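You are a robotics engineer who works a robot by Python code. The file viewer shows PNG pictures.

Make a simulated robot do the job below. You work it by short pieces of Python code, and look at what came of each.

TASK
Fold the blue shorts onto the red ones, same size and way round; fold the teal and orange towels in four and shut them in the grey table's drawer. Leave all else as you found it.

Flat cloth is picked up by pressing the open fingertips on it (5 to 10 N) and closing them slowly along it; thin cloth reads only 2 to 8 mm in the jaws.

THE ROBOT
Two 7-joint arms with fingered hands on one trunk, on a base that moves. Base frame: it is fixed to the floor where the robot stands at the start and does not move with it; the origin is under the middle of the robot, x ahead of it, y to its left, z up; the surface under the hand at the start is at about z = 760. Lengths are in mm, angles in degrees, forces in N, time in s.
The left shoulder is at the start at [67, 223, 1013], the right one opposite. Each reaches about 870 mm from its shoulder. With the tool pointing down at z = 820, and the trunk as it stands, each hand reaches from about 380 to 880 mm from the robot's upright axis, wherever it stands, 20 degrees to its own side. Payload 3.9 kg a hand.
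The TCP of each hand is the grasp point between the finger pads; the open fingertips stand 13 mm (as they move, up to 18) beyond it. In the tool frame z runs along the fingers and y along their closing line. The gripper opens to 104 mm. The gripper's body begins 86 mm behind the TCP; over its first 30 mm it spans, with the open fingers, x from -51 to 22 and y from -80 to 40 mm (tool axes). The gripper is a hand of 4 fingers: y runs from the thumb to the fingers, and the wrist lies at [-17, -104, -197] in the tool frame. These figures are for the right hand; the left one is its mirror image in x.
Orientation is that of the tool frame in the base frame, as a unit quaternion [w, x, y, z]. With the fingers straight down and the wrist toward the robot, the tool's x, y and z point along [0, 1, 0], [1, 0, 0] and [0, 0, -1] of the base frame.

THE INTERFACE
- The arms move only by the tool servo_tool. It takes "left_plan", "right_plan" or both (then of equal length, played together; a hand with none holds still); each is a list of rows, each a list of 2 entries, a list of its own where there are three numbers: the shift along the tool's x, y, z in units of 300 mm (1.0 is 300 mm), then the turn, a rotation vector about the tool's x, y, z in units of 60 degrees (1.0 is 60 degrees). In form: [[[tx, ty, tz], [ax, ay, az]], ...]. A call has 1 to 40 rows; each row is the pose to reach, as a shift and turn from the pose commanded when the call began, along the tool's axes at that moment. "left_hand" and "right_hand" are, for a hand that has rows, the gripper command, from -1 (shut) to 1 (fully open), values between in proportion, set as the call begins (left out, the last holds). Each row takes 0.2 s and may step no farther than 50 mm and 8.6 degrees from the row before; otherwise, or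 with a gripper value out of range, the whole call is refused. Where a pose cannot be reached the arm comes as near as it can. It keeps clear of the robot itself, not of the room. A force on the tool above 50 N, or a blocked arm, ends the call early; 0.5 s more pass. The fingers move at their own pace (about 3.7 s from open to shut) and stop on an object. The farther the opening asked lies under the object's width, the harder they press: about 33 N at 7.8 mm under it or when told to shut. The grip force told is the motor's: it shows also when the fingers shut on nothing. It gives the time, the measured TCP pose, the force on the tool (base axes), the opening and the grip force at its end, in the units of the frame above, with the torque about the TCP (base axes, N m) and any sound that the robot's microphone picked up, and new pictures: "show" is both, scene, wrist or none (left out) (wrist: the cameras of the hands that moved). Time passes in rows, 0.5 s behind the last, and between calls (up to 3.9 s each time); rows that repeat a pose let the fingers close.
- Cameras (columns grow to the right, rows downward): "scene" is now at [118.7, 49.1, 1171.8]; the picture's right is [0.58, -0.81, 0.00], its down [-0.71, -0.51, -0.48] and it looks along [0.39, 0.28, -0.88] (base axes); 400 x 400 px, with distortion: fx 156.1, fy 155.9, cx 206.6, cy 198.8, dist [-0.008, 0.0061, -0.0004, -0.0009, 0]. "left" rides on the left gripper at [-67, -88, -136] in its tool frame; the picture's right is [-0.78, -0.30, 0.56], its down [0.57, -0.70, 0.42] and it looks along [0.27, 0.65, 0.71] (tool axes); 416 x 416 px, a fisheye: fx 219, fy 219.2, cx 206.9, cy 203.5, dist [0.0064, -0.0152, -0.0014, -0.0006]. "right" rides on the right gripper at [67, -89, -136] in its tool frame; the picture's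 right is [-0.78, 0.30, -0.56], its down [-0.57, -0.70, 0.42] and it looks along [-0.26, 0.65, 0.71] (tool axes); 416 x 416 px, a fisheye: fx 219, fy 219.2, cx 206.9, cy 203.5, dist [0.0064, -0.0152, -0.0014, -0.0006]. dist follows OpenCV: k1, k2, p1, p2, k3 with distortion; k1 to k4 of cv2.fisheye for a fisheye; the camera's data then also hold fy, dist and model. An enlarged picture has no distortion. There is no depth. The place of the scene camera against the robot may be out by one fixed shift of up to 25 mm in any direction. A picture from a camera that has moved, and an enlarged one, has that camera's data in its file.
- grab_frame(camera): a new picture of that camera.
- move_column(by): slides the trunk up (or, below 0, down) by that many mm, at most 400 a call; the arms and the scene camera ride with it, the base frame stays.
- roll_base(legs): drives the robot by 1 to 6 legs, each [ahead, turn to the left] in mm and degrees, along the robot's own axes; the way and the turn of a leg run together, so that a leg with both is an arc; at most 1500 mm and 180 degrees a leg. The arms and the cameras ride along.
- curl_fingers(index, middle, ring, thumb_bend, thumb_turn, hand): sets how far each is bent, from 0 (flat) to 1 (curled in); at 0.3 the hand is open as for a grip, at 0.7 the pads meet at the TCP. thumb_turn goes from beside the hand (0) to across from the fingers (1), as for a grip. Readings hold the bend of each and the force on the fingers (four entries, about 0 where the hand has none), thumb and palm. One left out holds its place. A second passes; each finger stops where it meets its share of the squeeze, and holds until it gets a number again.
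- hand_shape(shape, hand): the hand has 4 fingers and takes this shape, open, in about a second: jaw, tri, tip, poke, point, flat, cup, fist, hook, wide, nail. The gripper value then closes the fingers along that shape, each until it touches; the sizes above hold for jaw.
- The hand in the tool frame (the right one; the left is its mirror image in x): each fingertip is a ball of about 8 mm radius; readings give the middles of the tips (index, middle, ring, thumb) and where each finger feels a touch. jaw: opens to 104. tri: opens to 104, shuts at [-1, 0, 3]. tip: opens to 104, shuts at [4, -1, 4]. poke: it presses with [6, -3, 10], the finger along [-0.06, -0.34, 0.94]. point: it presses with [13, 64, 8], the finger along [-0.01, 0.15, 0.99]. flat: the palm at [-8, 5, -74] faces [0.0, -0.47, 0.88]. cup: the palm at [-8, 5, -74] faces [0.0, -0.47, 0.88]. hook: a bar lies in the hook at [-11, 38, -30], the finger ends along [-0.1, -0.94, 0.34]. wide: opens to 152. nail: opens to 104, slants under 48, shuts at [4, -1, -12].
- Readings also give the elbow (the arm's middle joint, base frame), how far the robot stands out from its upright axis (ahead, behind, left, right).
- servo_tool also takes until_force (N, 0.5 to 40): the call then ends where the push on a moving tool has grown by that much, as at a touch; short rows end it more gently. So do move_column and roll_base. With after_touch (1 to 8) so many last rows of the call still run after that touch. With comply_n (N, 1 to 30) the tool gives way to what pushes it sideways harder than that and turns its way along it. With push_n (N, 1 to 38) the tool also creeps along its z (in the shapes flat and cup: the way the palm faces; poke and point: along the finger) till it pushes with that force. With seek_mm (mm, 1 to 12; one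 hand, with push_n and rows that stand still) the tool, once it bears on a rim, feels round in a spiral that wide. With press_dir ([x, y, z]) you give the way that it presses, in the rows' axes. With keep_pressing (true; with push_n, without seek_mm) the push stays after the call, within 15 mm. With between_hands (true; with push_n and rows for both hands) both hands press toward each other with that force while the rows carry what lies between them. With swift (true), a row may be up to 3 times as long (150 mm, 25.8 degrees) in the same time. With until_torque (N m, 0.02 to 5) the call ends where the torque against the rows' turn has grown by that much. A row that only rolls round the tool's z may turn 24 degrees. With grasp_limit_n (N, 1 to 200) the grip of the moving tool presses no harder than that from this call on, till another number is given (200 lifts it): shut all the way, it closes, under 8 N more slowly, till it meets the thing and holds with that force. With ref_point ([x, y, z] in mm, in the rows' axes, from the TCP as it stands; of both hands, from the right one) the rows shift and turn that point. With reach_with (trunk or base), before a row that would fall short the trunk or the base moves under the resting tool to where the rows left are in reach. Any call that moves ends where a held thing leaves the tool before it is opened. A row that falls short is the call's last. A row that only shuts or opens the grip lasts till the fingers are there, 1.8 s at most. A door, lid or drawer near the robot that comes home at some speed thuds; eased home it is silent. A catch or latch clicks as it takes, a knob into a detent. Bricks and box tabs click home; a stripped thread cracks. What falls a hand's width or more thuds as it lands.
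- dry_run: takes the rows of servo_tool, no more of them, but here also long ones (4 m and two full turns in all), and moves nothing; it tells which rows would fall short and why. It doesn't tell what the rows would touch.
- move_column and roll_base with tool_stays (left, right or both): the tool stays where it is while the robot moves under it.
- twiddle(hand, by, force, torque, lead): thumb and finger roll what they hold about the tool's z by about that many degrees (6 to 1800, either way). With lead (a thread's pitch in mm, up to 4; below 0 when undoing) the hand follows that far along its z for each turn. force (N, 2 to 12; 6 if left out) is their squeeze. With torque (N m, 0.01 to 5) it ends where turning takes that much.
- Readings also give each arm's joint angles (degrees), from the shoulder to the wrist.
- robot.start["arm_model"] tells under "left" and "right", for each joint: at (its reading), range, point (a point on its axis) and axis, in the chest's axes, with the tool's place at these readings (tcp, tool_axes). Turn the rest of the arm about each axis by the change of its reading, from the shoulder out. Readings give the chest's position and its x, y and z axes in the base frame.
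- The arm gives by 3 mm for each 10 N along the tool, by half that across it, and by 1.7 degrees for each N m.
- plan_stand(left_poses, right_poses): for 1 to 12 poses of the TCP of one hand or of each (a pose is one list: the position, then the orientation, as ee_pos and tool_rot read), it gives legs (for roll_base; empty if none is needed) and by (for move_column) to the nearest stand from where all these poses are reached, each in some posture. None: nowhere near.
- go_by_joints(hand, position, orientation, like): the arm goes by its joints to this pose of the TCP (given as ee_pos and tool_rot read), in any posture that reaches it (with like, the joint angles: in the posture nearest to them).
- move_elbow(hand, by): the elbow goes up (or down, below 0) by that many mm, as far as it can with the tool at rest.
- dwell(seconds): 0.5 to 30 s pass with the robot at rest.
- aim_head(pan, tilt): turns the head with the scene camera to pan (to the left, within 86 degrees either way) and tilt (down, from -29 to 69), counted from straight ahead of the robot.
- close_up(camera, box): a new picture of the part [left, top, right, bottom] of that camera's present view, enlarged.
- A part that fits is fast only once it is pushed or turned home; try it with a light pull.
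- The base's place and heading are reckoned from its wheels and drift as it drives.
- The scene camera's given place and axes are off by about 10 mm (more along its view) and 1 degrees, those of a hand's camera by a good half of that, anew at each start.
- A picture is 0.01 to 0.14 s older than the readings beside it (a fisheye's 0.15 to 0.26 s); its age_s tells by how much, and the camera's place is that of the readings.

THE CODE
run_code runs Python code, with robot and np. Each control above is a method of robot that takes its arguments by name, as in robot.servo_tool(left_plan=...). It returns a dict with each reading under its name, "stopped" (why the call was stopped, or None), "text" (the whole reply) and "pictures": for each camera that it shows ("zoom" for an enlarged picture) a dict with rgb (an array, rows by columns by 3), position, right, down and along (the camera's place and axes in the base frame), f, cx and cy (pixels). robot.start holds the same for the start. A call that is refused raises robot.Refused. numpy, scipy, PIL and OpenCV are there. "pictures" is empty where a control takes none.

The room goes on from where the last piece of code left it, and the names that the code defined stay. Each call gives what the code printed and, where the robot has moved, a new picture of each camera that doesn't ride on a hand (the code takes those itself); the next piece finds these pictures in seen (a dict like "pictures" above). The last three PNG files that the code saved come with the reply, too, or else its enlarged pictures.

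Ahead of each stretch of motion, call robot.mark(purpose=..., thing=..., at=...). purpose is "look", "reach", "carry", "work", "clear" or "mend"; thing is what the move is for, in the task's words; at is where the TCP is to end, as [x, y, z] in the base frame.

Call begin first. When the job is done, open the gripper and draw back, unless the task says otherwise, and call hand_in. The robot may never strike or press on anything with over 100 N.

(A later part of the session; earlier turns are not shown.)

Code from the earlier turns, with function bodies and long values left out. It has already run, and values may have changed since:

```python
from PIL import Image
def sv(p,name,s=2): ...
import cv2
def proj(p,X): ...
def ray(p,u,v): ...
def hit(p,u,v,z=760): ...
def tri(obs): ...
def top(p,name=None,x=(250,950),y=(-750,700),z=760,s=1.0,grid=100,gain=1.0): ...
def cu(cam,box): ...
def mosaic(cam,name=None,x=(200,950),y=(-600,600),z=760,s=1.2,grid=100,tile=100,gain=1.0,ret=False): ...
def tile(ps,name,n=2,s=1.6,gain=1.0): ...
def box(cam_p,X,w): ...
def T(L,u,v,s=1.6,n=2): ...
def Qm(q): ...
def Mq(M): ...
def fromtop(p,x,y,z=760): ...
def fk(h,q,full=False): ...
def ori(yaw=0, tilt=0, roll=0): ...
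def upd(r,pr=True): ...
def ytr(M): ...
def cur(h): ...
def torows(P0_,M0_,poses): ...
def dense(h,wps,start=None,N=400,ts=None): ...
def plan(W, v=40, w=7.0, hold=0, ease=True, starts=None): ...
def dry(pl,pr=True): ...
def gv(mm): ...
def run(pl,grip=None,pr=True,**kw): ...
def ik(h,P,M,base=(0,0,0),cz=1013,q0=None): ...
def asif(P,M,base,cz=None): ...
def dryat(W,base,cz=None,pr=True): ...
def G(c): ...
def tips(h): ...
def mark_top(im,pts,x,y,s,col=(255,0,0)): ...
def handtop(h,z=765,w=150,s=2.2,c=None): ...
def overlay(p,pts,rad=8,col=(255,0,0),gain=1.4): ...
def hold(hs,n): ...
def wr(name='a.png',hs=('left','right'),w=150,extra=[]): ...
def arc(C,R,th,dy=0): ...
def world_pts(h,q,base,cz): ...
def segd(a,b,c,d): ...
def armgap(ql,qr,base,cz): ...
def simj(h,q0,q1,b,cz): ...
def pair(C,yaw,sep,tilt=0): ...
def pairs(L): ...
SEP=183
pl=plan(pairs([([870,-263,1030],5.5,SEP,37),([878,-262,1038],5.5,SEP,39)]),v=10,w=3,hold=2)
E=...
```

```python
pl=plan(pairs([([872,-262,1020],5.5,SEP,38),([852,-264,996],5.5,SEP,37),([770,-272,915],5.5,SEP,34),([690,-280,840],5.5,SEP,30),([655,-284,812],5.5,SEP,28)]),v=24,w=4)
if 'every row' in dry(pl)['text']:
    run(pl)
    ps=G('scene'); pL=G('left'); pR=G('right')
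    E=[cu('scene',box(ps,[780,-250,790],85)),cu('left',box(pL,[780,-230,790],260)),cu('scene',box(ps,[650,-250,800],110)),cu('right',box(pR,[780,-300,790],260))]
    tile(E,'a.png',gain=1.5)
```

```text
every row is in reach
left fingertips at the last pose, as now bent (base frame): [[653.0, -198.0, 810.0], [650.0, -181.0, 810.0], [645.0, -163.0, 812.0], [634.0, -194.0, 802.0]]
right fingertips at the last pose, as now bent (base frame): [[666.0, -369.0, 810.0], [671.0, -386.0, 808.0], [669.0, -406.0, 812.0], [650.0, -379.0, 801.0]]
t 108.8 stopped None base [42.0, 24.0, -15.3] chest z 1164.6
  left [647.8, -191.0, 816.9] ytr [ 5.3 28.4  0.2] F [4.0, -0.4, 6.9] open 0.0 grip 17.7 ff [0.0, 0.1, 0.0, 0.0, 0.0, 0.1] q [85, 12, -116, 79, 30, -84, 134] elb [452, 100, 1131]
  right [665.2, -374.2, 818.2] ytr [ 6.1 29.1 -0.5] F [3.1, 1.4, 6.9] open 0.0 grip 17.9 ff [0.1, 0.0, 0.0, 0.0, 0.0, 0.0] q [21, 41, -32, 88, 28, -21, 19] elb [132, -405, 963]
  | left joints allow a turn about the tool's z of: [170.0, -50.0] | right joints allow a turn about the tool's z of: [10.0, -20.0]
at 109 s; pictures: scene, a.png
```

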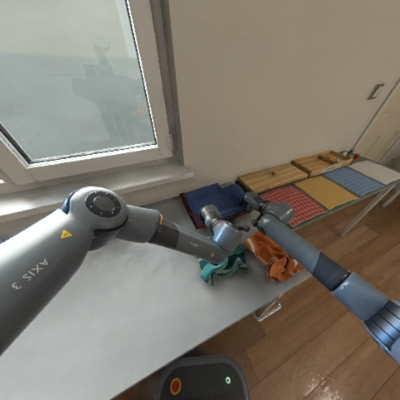

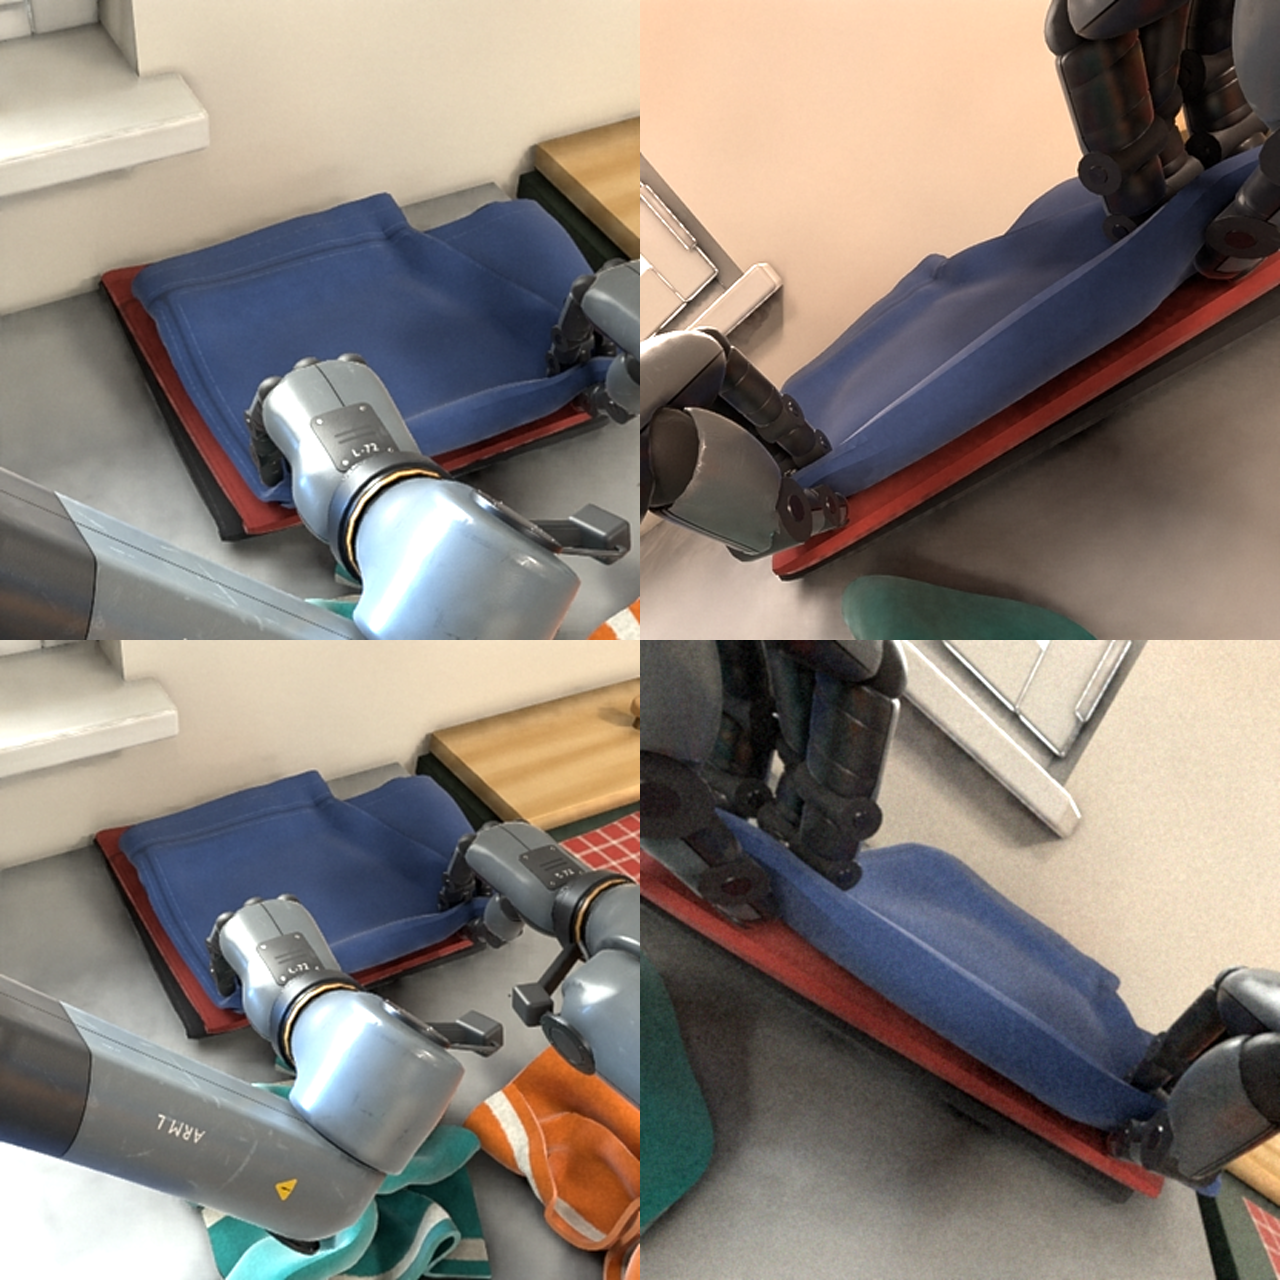

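```python
pl=plan(pairs([([657,-283,823],5.5,SEP,29),([668,-280,824],5.5,SEP,32),([681,-276,824],5.5,SEP,35)]),v=6,w=2)
if 'every row' in dry(pl)['text']:
    run(pl)
    ps=G('scene'); pL=G('left'); pR=G('right')
    E=[cu('scene',box(ps,[780,-250,790],85)),cu('left',box(pL,[780,-230,790],260)),cu('scene',box(ps,[650,-250,800],110)),cu('right',box(pR,[780,-300,790],260))]
    tile(E,'a.png',gain=1.5)
```

```text
every row is in reach
left fingertips at the last pose, as now bent (base frame): [[678.0, -192.0, 818.0], [675.0, -174.0, 817.0], [669.0, -157.0, 819.0], [660.0, -188.0, 807.0]]
right fingertips at the last pose, as now bent (base frame): [[691.0, -362.0, 815.0], [695.0, -380.0, 815.0], [694.0, -399.0, 817.0], [675.0, -372.0, 804.0]]
t 110.8 stopped None base [41.9, 24.0, -15.3] chest z 1164.4
  left [668.5, -185.4, 821.8] ytr [ 5.3 34.6  0.2] F [-1.7, -0.9, 2.6] open 0.0 grip 17.4 ff [0.0, 0.0, 0.1, 0.0, 0.0, 0.0] q [83, 12, -117, 75, 23, -85, 135] elb [450, 103, 1118]
  right [686.7, -368.8, 821.3] ytr [ 5.2 34.2  0.2] F [-3.4, 0.0, 5.2] open 0.0 grip 17.7 ff [0.0, 0.0, 0.0, 0.1, 0.0, 0.0] q [22, 36, -30, 83, 25, -16, 18] elb [145, -387, 952]
  | left joints allow a turn about the tool's z of: [180.0, -50.0] | right joints allow a turn about the tool's z of: [10.0, -20.0]
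at 111 s; pictures: scene, a.png
```

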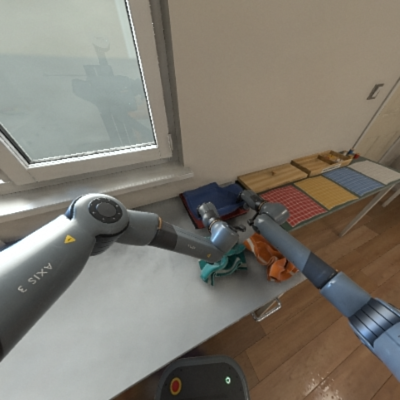

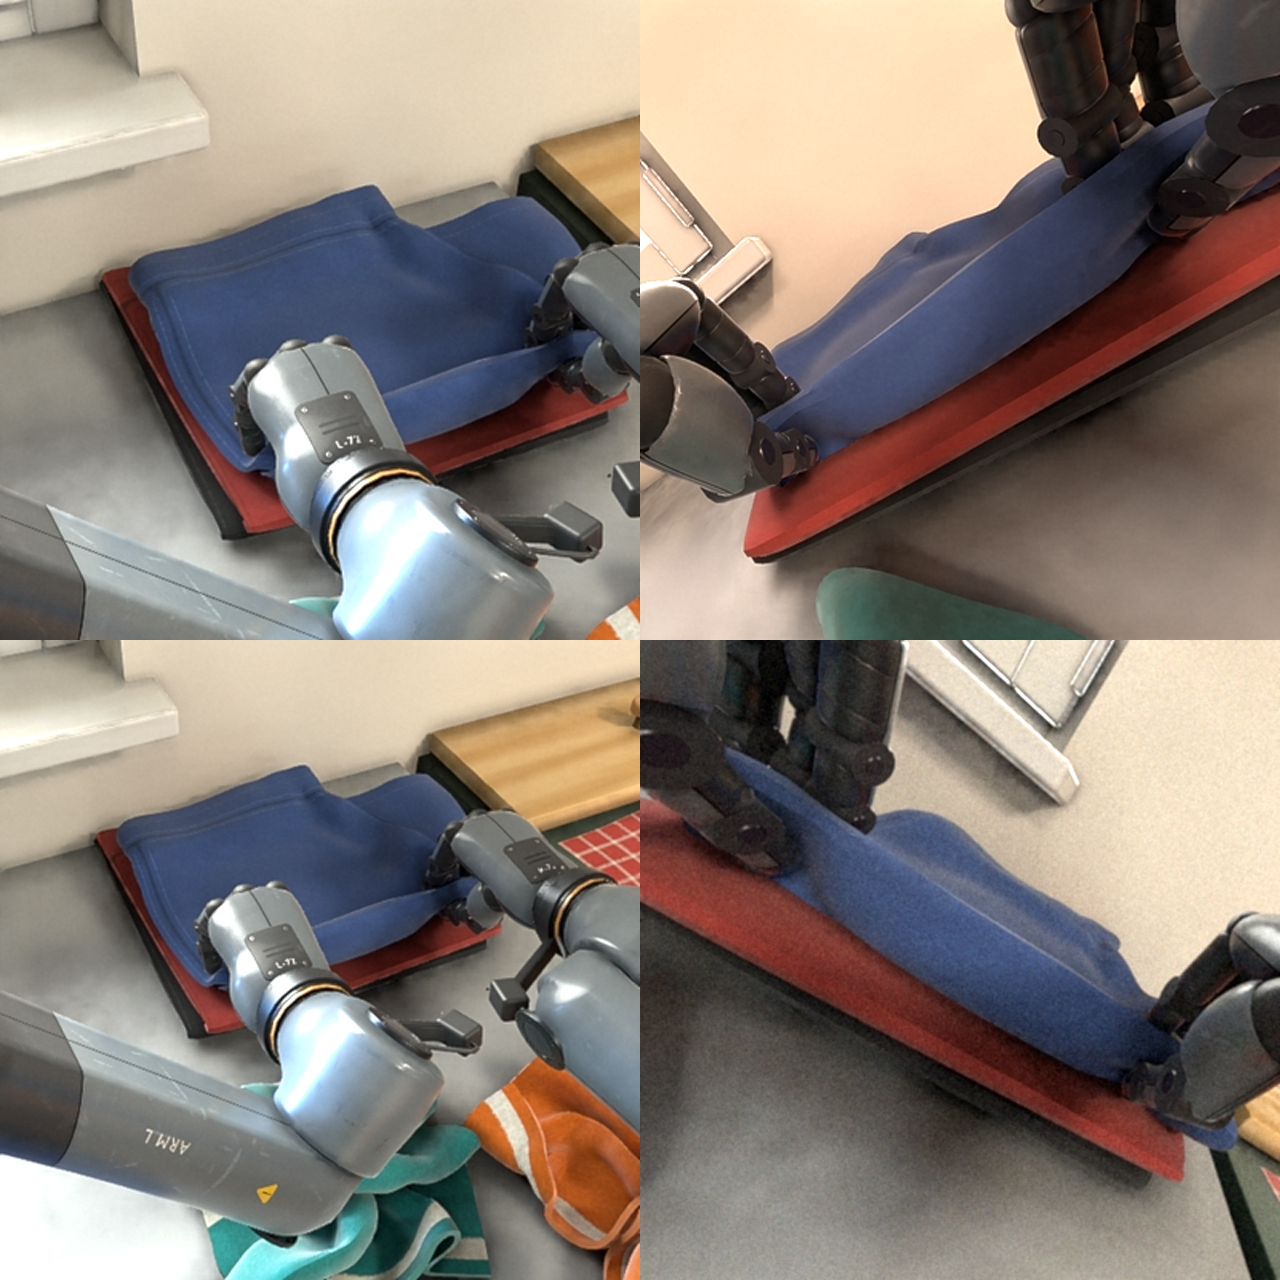

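```python
robot.mark(purpose='clear',thing='blue shorts',at=[600,-250,930])
run(plan(pairs([([678,-277,829],5.5,SEP,33)]),v=3,hold=3,ease=False),grip={'left':gv(36),'right':gv(36)},pr=False)
pl=plan(pairs([([655,-279,836],5.5,SEP,30),([625,-282,850],5.5,SEP,25)]),v=12,w=3)
run(pl)
pl=plan({'left':[([600,-170,890],ori(5,15)),([540,0,950],ori(0,5))],'right':[([615,-375,890],ori(5,15)),([540,-400,950],ori(0,5))]},v=38)
if 'every row' in dry(pl)['text']:
    run(pl,grip={'left':gv(50),'right':gv(50)})
    ps=G('scene'); pL=G('left'); pR=G('right')
    E=[cu('scene',box(ps,[780,-270,790],85)),cu('left',box(pL,[780,-270,790],170)),cu('right',box(pR,[780,-270,790],230))]
    tile(E,'a.png',gain=1.5)
    _=mosaic('scene','c.png',x=(560,980),y=(-520,-50),gain=1.4,s=1.8,tile=70,z=795,grid=50)
```

```text
t 114.0 stopped None base [41.9, 24.0, -15.3] chest z 1163.7
  left [615.5, -191.1, 849.6] ytr [ 5.5 25.2  0.3] F [0.2, -0.1, -0.1] open 37.2 grip 0.0 ff [0.0, 0.0, 0.0, 0.0, 0.0, 0.0] q [86, 17, -109, 90, 30, -90, 131] elb [461, 118, 1144]
  right [633.4, -372.9, 850.1] ytr [ 5.4 24.7  0.1] F [-0.1, 0.8, 0.6] open 37.0 grip 0.0 ff [0.0, 0.0, 0.1, 0.0, 0.0, 0.0] q [18, 48, -30, 100, 31, -31, 22] elb [109, -428, 980]
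  | left joints allow a turn about the tool's z of: [190.0, -50.0] | right joints allow a turn about the tool's z of: [10.0, -20.0]
every row is in reach
left fingertips at the last pose, as now bent (base frame): [[567.0, -10.0, 948.0], [567.0, 10.0, 948.0], [567.0, 31.0, 952.0], [514.0, -1.0, 945.0]]
right fingertips at the last pose, as now bent (base frame): [[566.0, -392.0, 948.0], [566.0, -412.0, 948.0], [566.0, -433.0, 952.0], [513.0, -401.0, 944.0]]
t 116.5 stopped None base [41.9, 24.0, -15.3] chest z 1164.0
  left [541.1, -0.8, 950.3] ytr [ 0.2  4.9 -0. ] F [0.2, -0.1, 0.3] open 49.1 grip 0.0 ff [0.1, 0.1, 0.0, 0.1, 0.0, 0.0] q [88, 68, -98, 142, 41, -84, 116] elb [438, 353, 1232]
  right [539.9, -400.5, 950.3] ytr [ 0.4  5.5 -0. ] F [-0.1, 0.4, 0.5] open 48.4 grip 0.0 ff [0.0, 0.0, 0.1, 0.0, 0.1, 0.0] q [19, 68, -20, 119, 54, -61, 28] elb [78, -483, 1069]
  | left joints allow a turn about the tool's z of: [70.0, -60.0] | right joints allow a turn about the tool's z of: [130.0, -200.0]
at 117 s; pictures: scene, a.png, c.png
```

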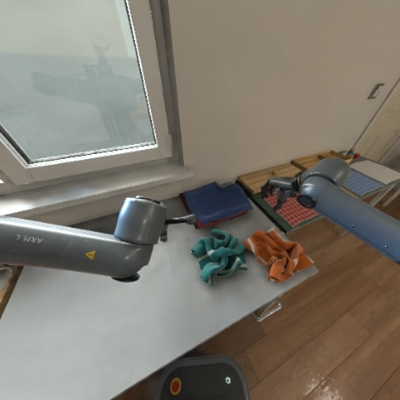

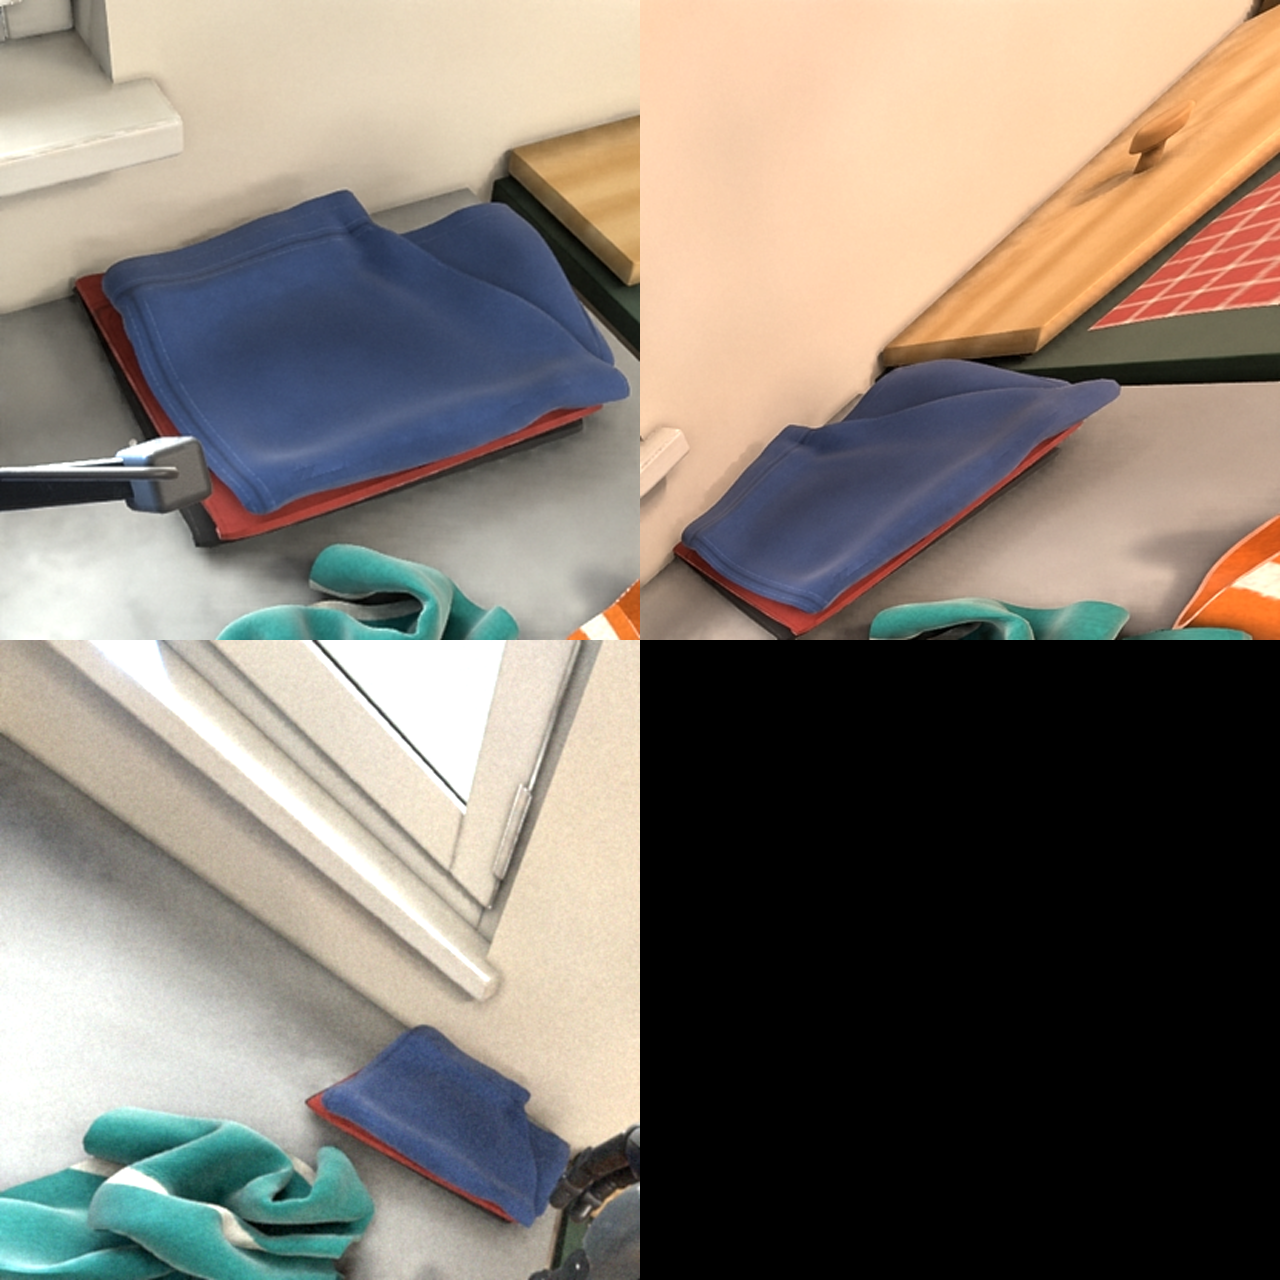

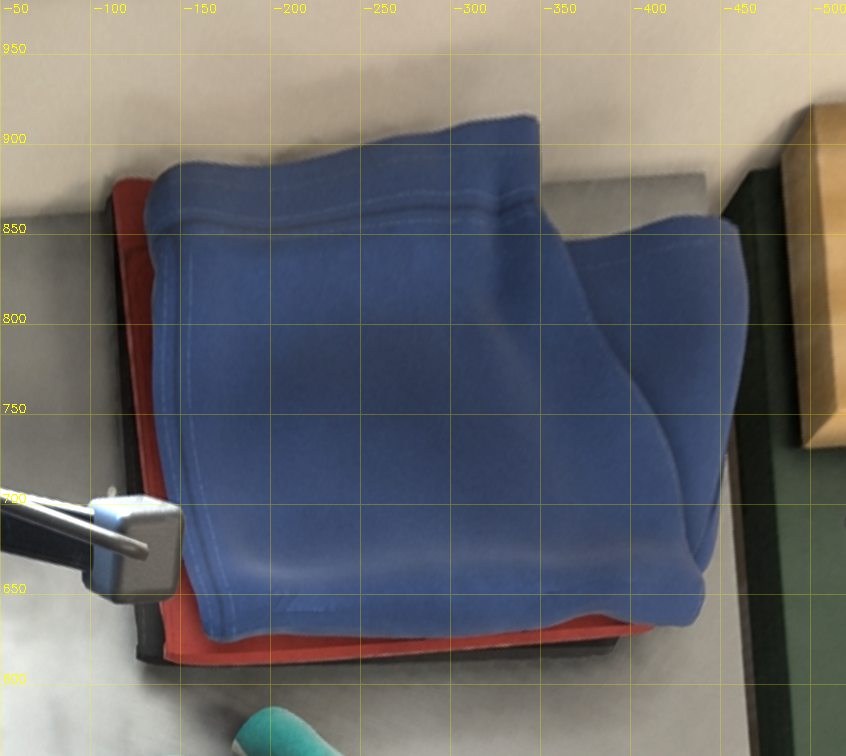

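```python
F=[cu('scene',box(ps,[490,-190,790],70)),cu('left',box(pL,[490,-190,790],170)),cu('right',box(pR,[490,-190,790],190)),cu('scene',box(ps,[410,-420,790],70))]
sv(F[0],'a.png',2.6); tile(F[1:3],'b.png',s=2,gain=1.3); sv(F[3],'c.png',2.6)
```

```text
at 117 s; pictures: a.png, b.png, c.png
```

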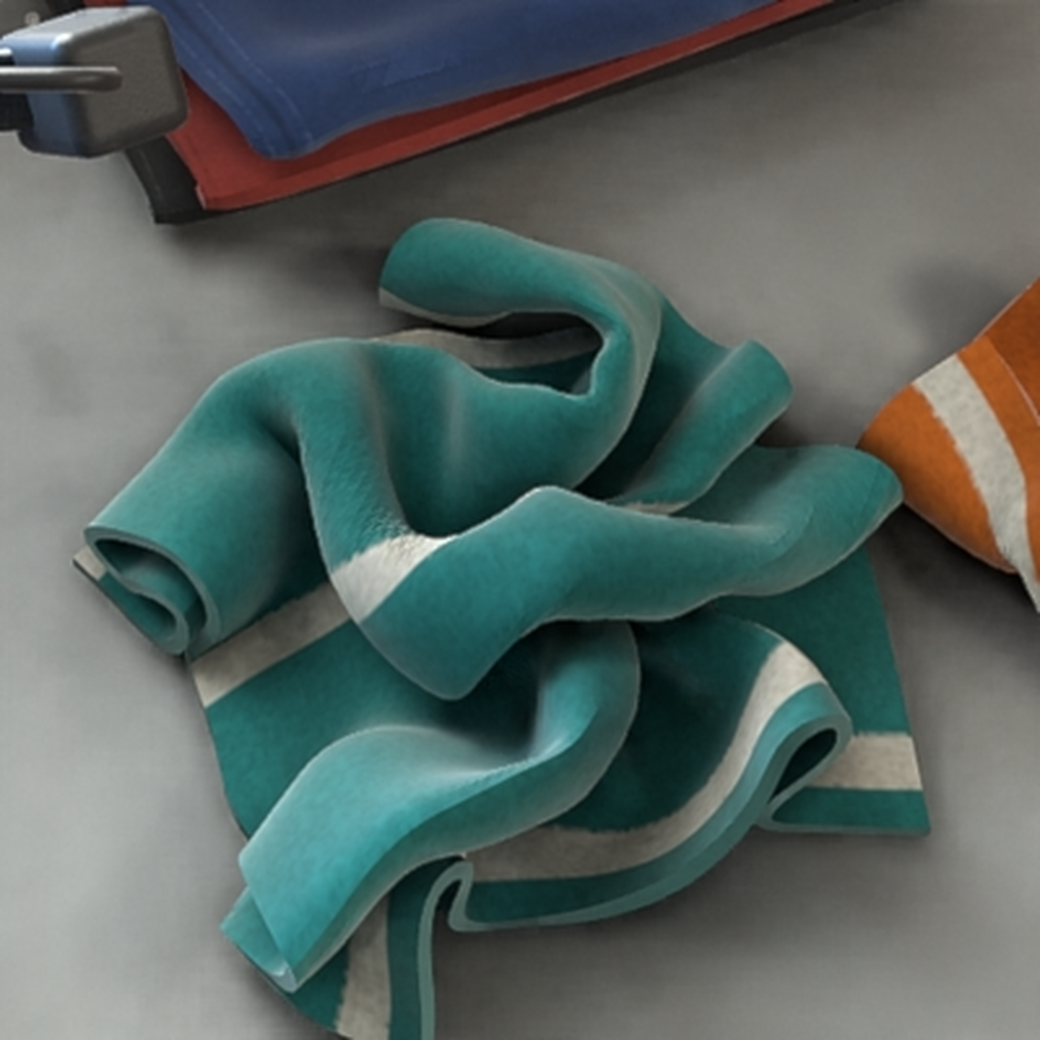

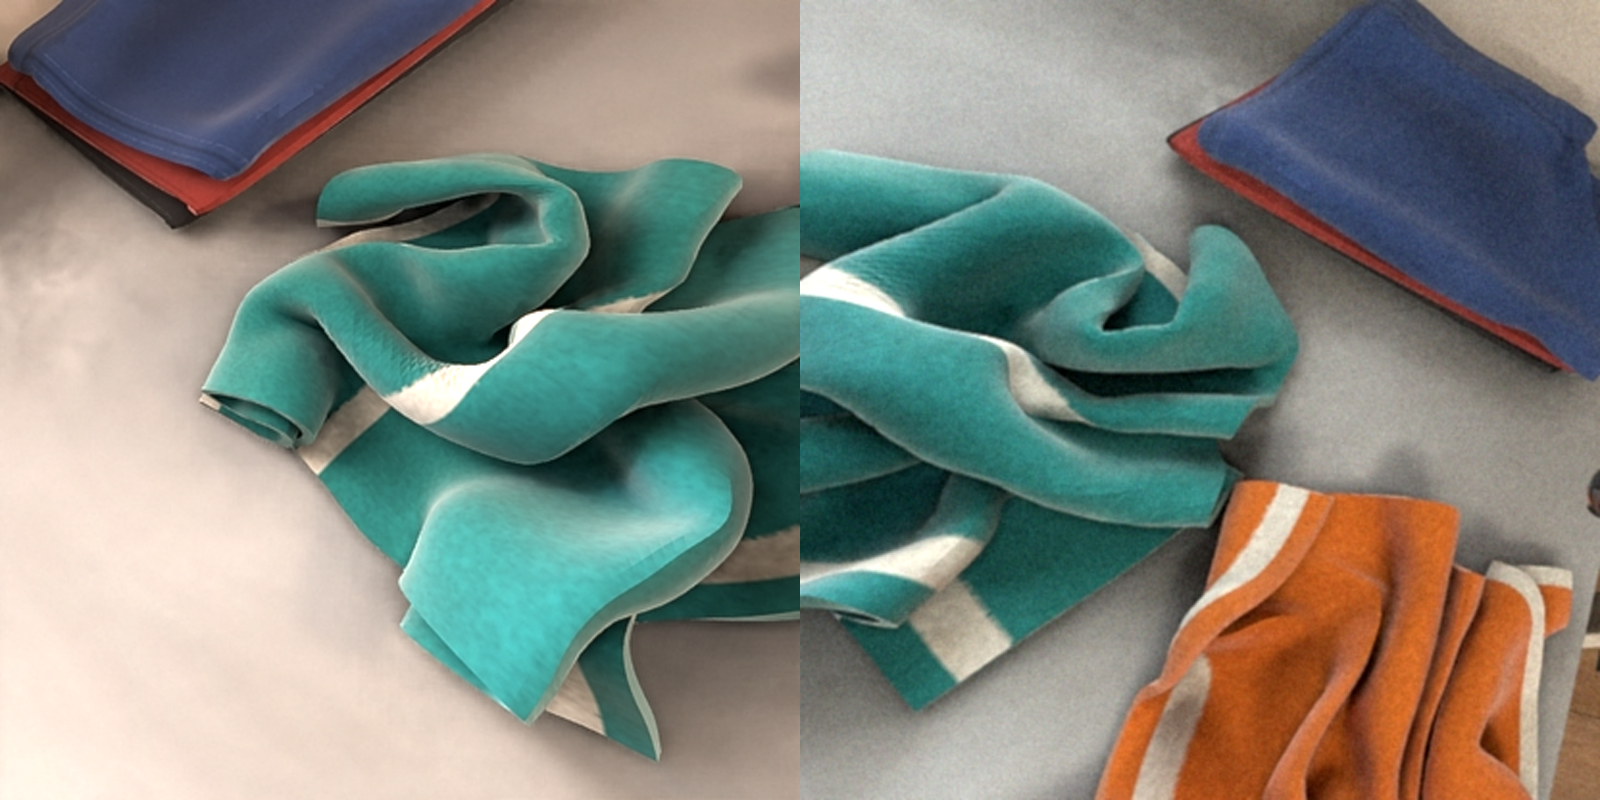

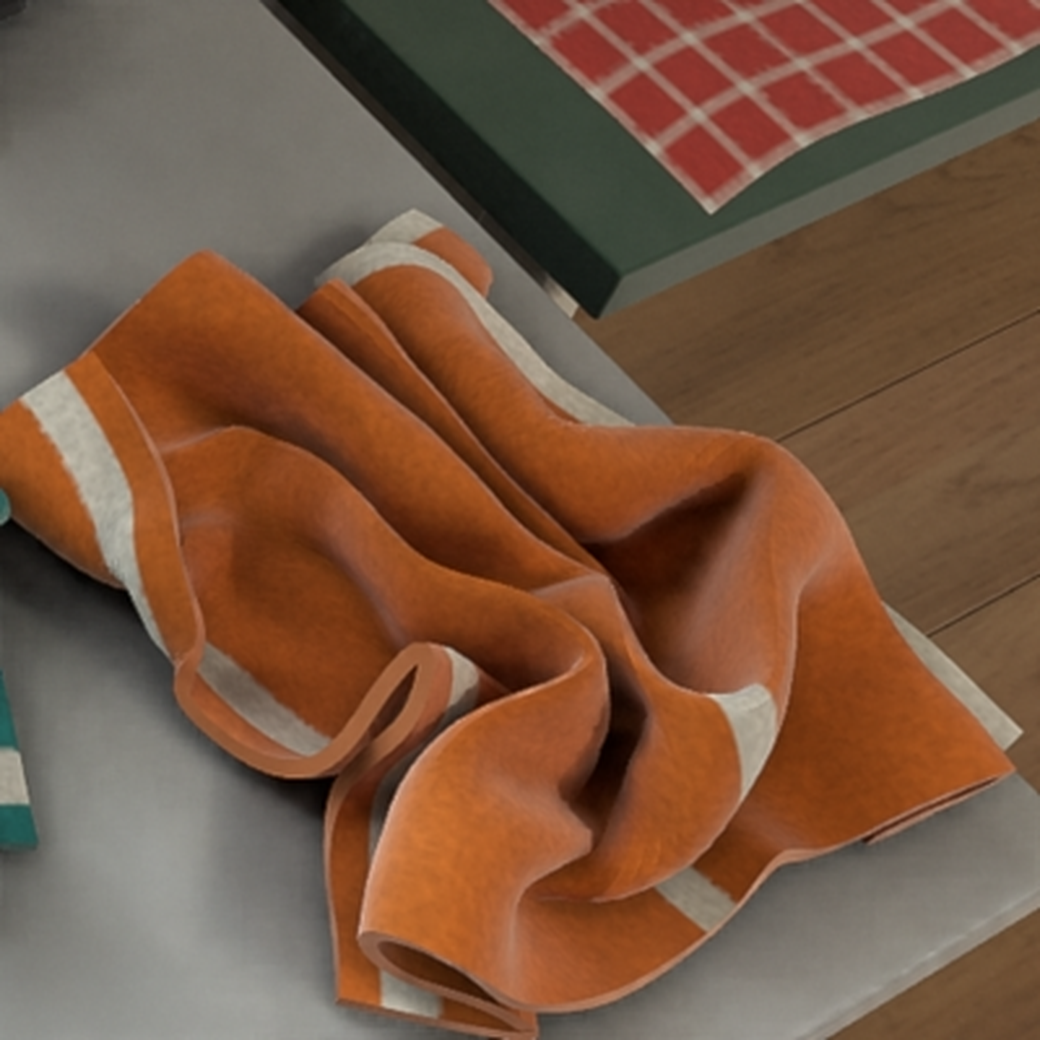

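```python
F=[cu('scene',box(ps,[410,-125,770],36)),cu('left',box(pL,[410,-125,770],80)),cu('scene',box(ps,[415,-255,770],36)),cu('right',box(pR,[415,-255,770],100))]
tile(F,'a.png',gain=1.3)
_=mosaic('scene','b.png',x=(260,640),y=(-570,-40),gain=1.3,s=2.4,tile=67,z=764,grid=50)
```

```text
at 117 s; pictures: a.png, b.png
```

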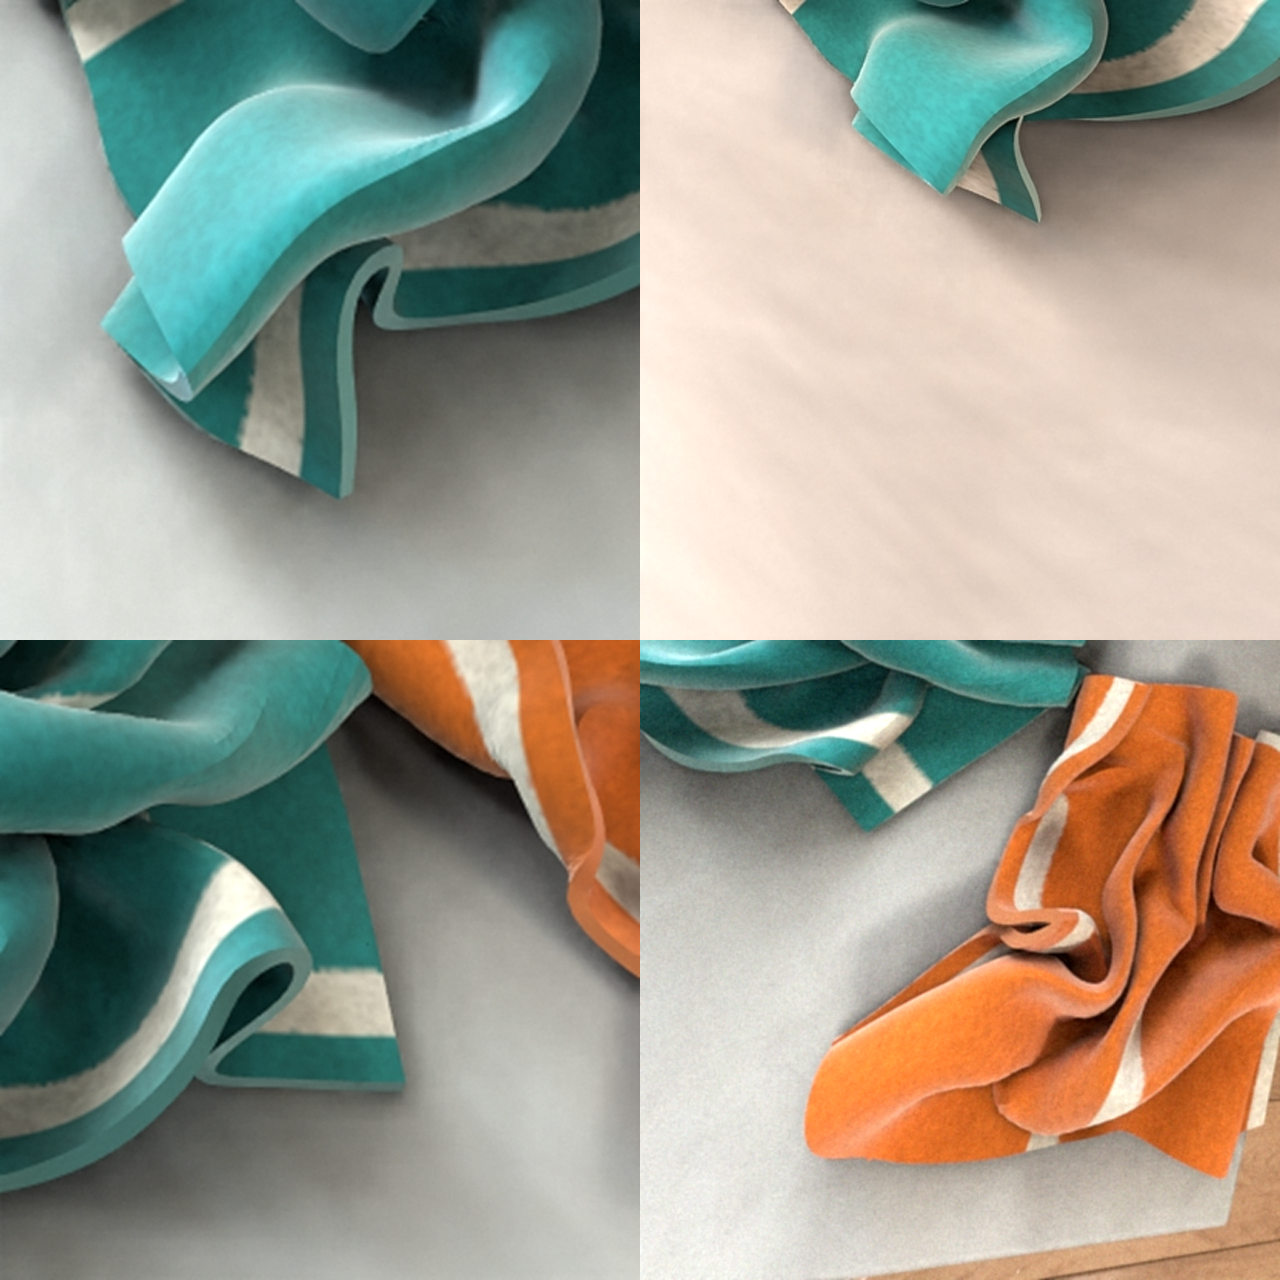

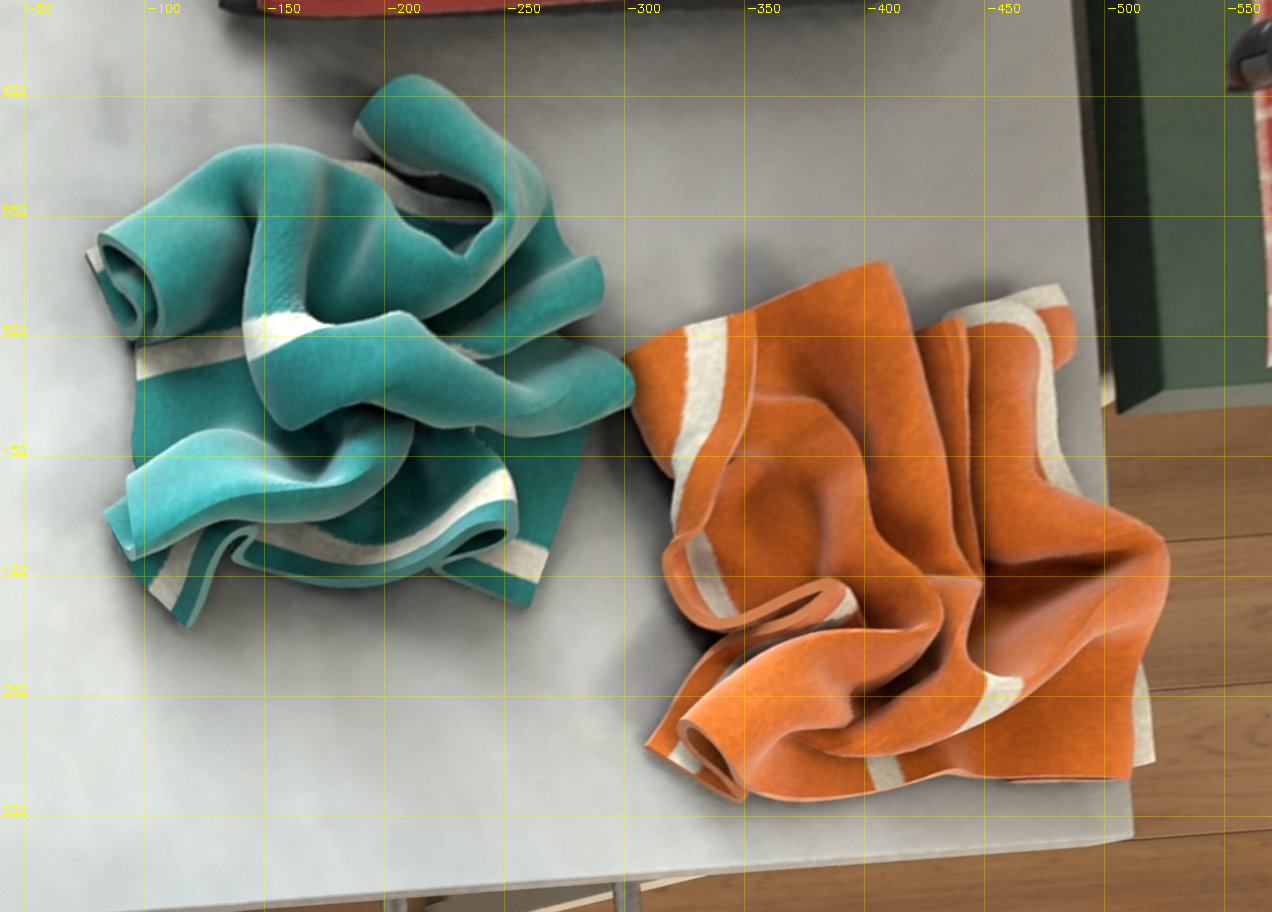

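```python
print('B',tri([T(F,345,495),T(F,1039,220)]),'A',tri([T(F,403,1088),T(F,868,829)]))
print('nose',tri([T(F,190,397),T(F,945,193)]))
Wg={'left':[([400,-90,850],ori(0)),([385,-115,778],ori(0)),([350,-20,778],ori(-10)),([400,-10,1000],ori(0)),([420,-10,1270],ori(0,20))],
    'right':[([410,-290,850],ori(0)),([408,-262,778],ori(0)),([370,-290,790],ori(0)),([400,-290,1000],ori(0)),([420,-290,1270],ori(0,20))]}
for base in [(-93,61,-15),(-93,61,-5),(-140,72,-15)]:
    for cz in (1164,): dryat(Wg,base,cz)
Wl=pairs([([360,290,1270],4,270,20),([620,305,1000],4,270,10),([520,300,930],4,270,15),([375,290,790],4,270,15)])
for base in [(-93,61,15),(-93,61,25),(-140,72,20)]:
    for cz in (1164,): dryat(Wl,base,cz)
```

```text
B (array([ 389.3, -122.5,  730.8]), [0.8913565076382965, 0.8913565076383242]) A (array([ 400.8, -262.4,  744.5]), [9.453092139771735, 9.453092139771671])
nose (array([408.1, -95.5, 761. ]), [0.47047595619131716, 0.47047595619136306])
(-93, 61, -15) 1164 every row is in reach
(-93, 61, -5) 1164 every row is in reach
(-140, 72, -15) 1164 every row is in reach
(-93, 61, 15) 1164 every row is in reach
(-93, 61, 25) 1164 every row is in reach
(-140, 72, 20) 1164 every row is in reach
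at 117 s; pictures: scene
```

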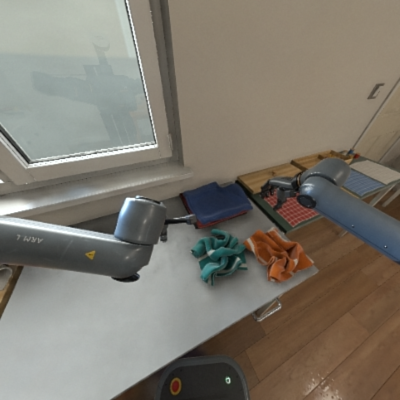

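```python
robot.mark(purpose='reach',thing='near corners of the teal towel',at=[385,-135,780])
upd(robot.roll_base(legs=[[-135,0]]),False)
upd(robot.aim_head(pan=0,tilt=50),False)
ML=ori(35,-8)
pl=plan({'left':[([400,-70,900],ori(20)),([383,-130,835],ML)],'right':[([430,-390,940],ori(-10)),([440,-390,925],ori(-15))]},v=35)
if 'every row' in dry(pl)['text']:
    run(pl,grip={'left':gv(30),'right':gv(34)})
    a,L1=handtop('left',z=766,w=90,s=3.5); z=cu('left',box(L1,[390,-120,766],130))
    Image.fromarray(np.hstack([a,cv2.resize(np.asarray(z['rgb']).astype(np.uint8),(a.shape[0],a.shape[0]))])).save('a.png'); print(tips('left'))
```

```text
every row is in reach
left fingertips at the last pose, as now bent (base frame): [[415.0, -120.0, 827.0], [403.0, -103.0, 827.0], [391.0, -85.0, 831.0], [355.0, -150.0, 837.0]]
right fingertips at the last pose, as now bent (base frame): [[474.0, -389.0, 921.0], [469.0, -410.0, 921.0], [464.0, -430.0, 925.0], [407.0, -382.0, 922.0]]
t 121.8 stopped None base [-87.8, 60.7, -15.5] chest z 1163.8
  left [382.7, -129.8, 835.2] ytr [34.9 -8.   0.1] F [0.0, 0.2, 0.0] open 29.8 grip 0.0 ff [0.1, 0.0, 0.0, 0.0, 0.0, 0.0] q [81, 22, -91, 98, 63, -97, 146] elb [335, 180, 1135]
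  right [440.1, -390.3, 925.2] ytr [-15.  -0.   0.] F [-0.2, 0.3, 0.1] open 33.7 grip 0.1 ff [0.1, 0.0, 0.0, 0.0, 0.0, 0.0] q [30, 61, -28, 108, 45, -70, 41] elb [-5, -435, 1054]
  | left joints allow a turn about the tool's z of: [280.0, -40.0] | right joints allow a turn about the tool's z of: [140.0, -130.0]
[[ 406.7 -124.6  828.6]
 [ 394.8 -107.9  827.7]
 [ 384.   -91.6  832.1]
 [ 362.9 -143.4  836.2]]
at 122 s; pictures: scene, a.png
```

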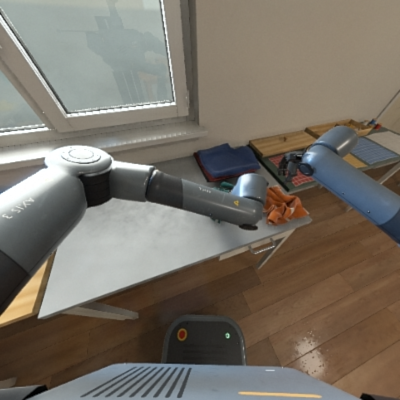

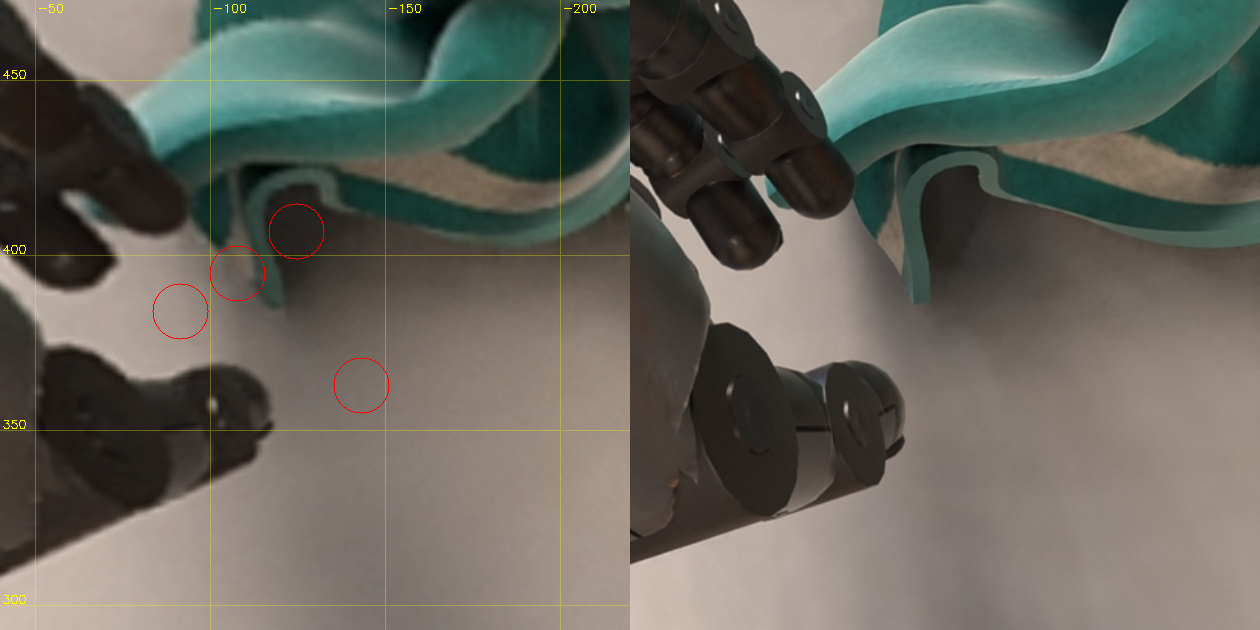

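```python
def Zp(u,v): return (z,(u-630)*400/630,v*400/630)
print('tip',tri([T(F,345,495),T(F,1039,220),Zp(918,302)]),tri([T(F,1039,220),Zp(918,302)]))
print('crest',tri([T(F,385,250),T(F,1022,119),Zp(975,158)]),tri([T(F,1022,119),Zp(975,158)]))
print('valley',tri([T(F,383,323),Zp(992,193)]))
print('stripe/long edge',tri([T(F,302,476),T(F,1000,202),Zp(902,270)]),tri([T(F,243,448),T(F,958,187),Zp(880,240)]))
def epi(o1,pz,zs):
    return [(hit(*o1,zz).round(0).tolist(),(proj(pz,hit(*o1,zz))*630/400+[630,0]).round(0).tolist()) for zz in zs]
print(epi(T(F,346,350),z,range(765,810,8)))
print(epi(T(F,350,290),z,range(765,810,8)))
print(epi(T(F,300,262),z,range(775,820,8)))
print(z['position'])
```

```text
tip (array([ 387.6, -116.4,  758.2]), [6.993083379838351, 5.97688186822973, 4.6518156156920725]) (array([ 390.9, -115.4,  763.6]), [3.6134311031421484, 3.61343110314225])
crest (array([ 419.2, -137.3,  781.2]), [6.097724985906182, 4.677036096828304, 3.4710712060922573]) (array([ 421.7, -135.3,  782.8]), [2.552009827639036, 2.5520098276390204])
valley (array([ 409. , -135.9,  771.8]), [4.6765776396718985, 4.676577639671874])
stripe/long edge (array([ 394.9, -109.9,  756.5]), [7.479492072069879, 5.861510257229574, 4.71072011021876]) (array([ 403.1, -101. ,  755.8]), [6.331714191456167, 5.168001788691882, 3.8876129636406747])
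[([404.0, -129.0, 765.0], [977.0, 237.0]), ([401.0, -127.0, 773.0], [957.0, 242.0]), ([399.0, -126.0, 781.0], [936.0, 247.0]), ([396.0, -124.0, 789.0], [914.0, 252.0]), ([393.0, -123.0, 797.0], [890.0, 257.0]), ([390.0, -122.0, 805.0], [865.0, 263.0])]
[([415.0, -134.0, 765.0], [1001.0, 194.0]), ([412.0, -132.0, 773.0], [981.0, 198.0]), ([409.0, -131.0, 781.0], [961.0, 203.0]), ([406.0, -130.0, 789.0], [939.0, 207.0]), ([403.0, -128.0, 797.0], [916.0, 212.0]), ([400.0, -127.0, 805.0], [892.0, 217.0])]
[([420.0, -124.0, 775.0], [951.0, 163.0]), ([417.0, -123.0, 783.0], [930.0, 167.0]), ([414.0, -122.0, 791.0], [909.0, 171.0]), ([411.0, -120.0, 799.0], [886.0, 175.0]), ([408.0, -119.0, 807.0], [861.0, 180.0]), ([405.0, -118.0, 815.0], [835.0, 184.0])]
[ 365.3 -224.9  981.3]
at 122 s; pictures: none, as the robot has not moved
```

```python
MR=ori(-20)
pl=plan({'left':[([370,-60,860],ori(15,-4)),([360,10,880],ori(0))],'right':[([420,-310,890],MR),([407,-258,825],MR)]},v=35)
if 'every row' in dry(pl)['text']:
    run(pl)
    a,R1=handtop('right',z=764,w=90,s=3.5); z=cu('right',box(R1,[410,-260,766],130))
    Image.fromarray(np.hstack([a,cv2.resize(np.asarray(z['rgb']).astype(np.uint8),(a.shape[0],a.shape[0]))])).save('a.png'); print(tips('right'))
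```

```text
every row is in reach
left fingertips at the last pose, as now bent (base frame): [[383.0, 1.0, 876.0], [383.0, 21.0, 875.0], [383.0, 41.0, 879.0], [336.0, 10.0, 876.0]]
right fingertips at the last pose, as now bent (base frame): [[433.0, -258.0, 820.0], [427.0, -277.0, 820.0], [420.0, -297.0, 824.0], [383.0, -249.0, 821.0]]
t 124.3 stopped None base [-87.8, 60.7, -15.5] chest z 1163.0
  left [360.5, 9.7, 879.3] ytr [ 0.   0.1 -0.2] F [0.1, -0.1, 0.1] open 29.8 grip 0.1 ff [0.0, 0.1, 0.0, 0.0, 0.1, 0.1] q [84, 58, -104, 139, 37, -85, 126] elb [329, 347, 1199]
  right [407.8, -259.3, 825.0] ytr [-20.    0.1   0.2] F [0.1, 0.3, 0.2] open 33.7 grip 0.0 ff [0.0, 0.1, 0.0, 0.0, 0.0, 0.1] q [23, 50, -44, 116, 19, -74, 63] elb [-7, -397, 989]
  | left joints allow a turn about the tool's z of: [90.0, -50.0] | right joints allow a turn about the tool's z of: [60.0, -230.0]
[[ 433.  -259.1  821.9]
 [ 428.1 -278.1  821.4]
 [ 419.8 -298.2  824.6]
 [ 383.6 -251.5  821.8]]
at 124 s; pictures: scene, a.png
```

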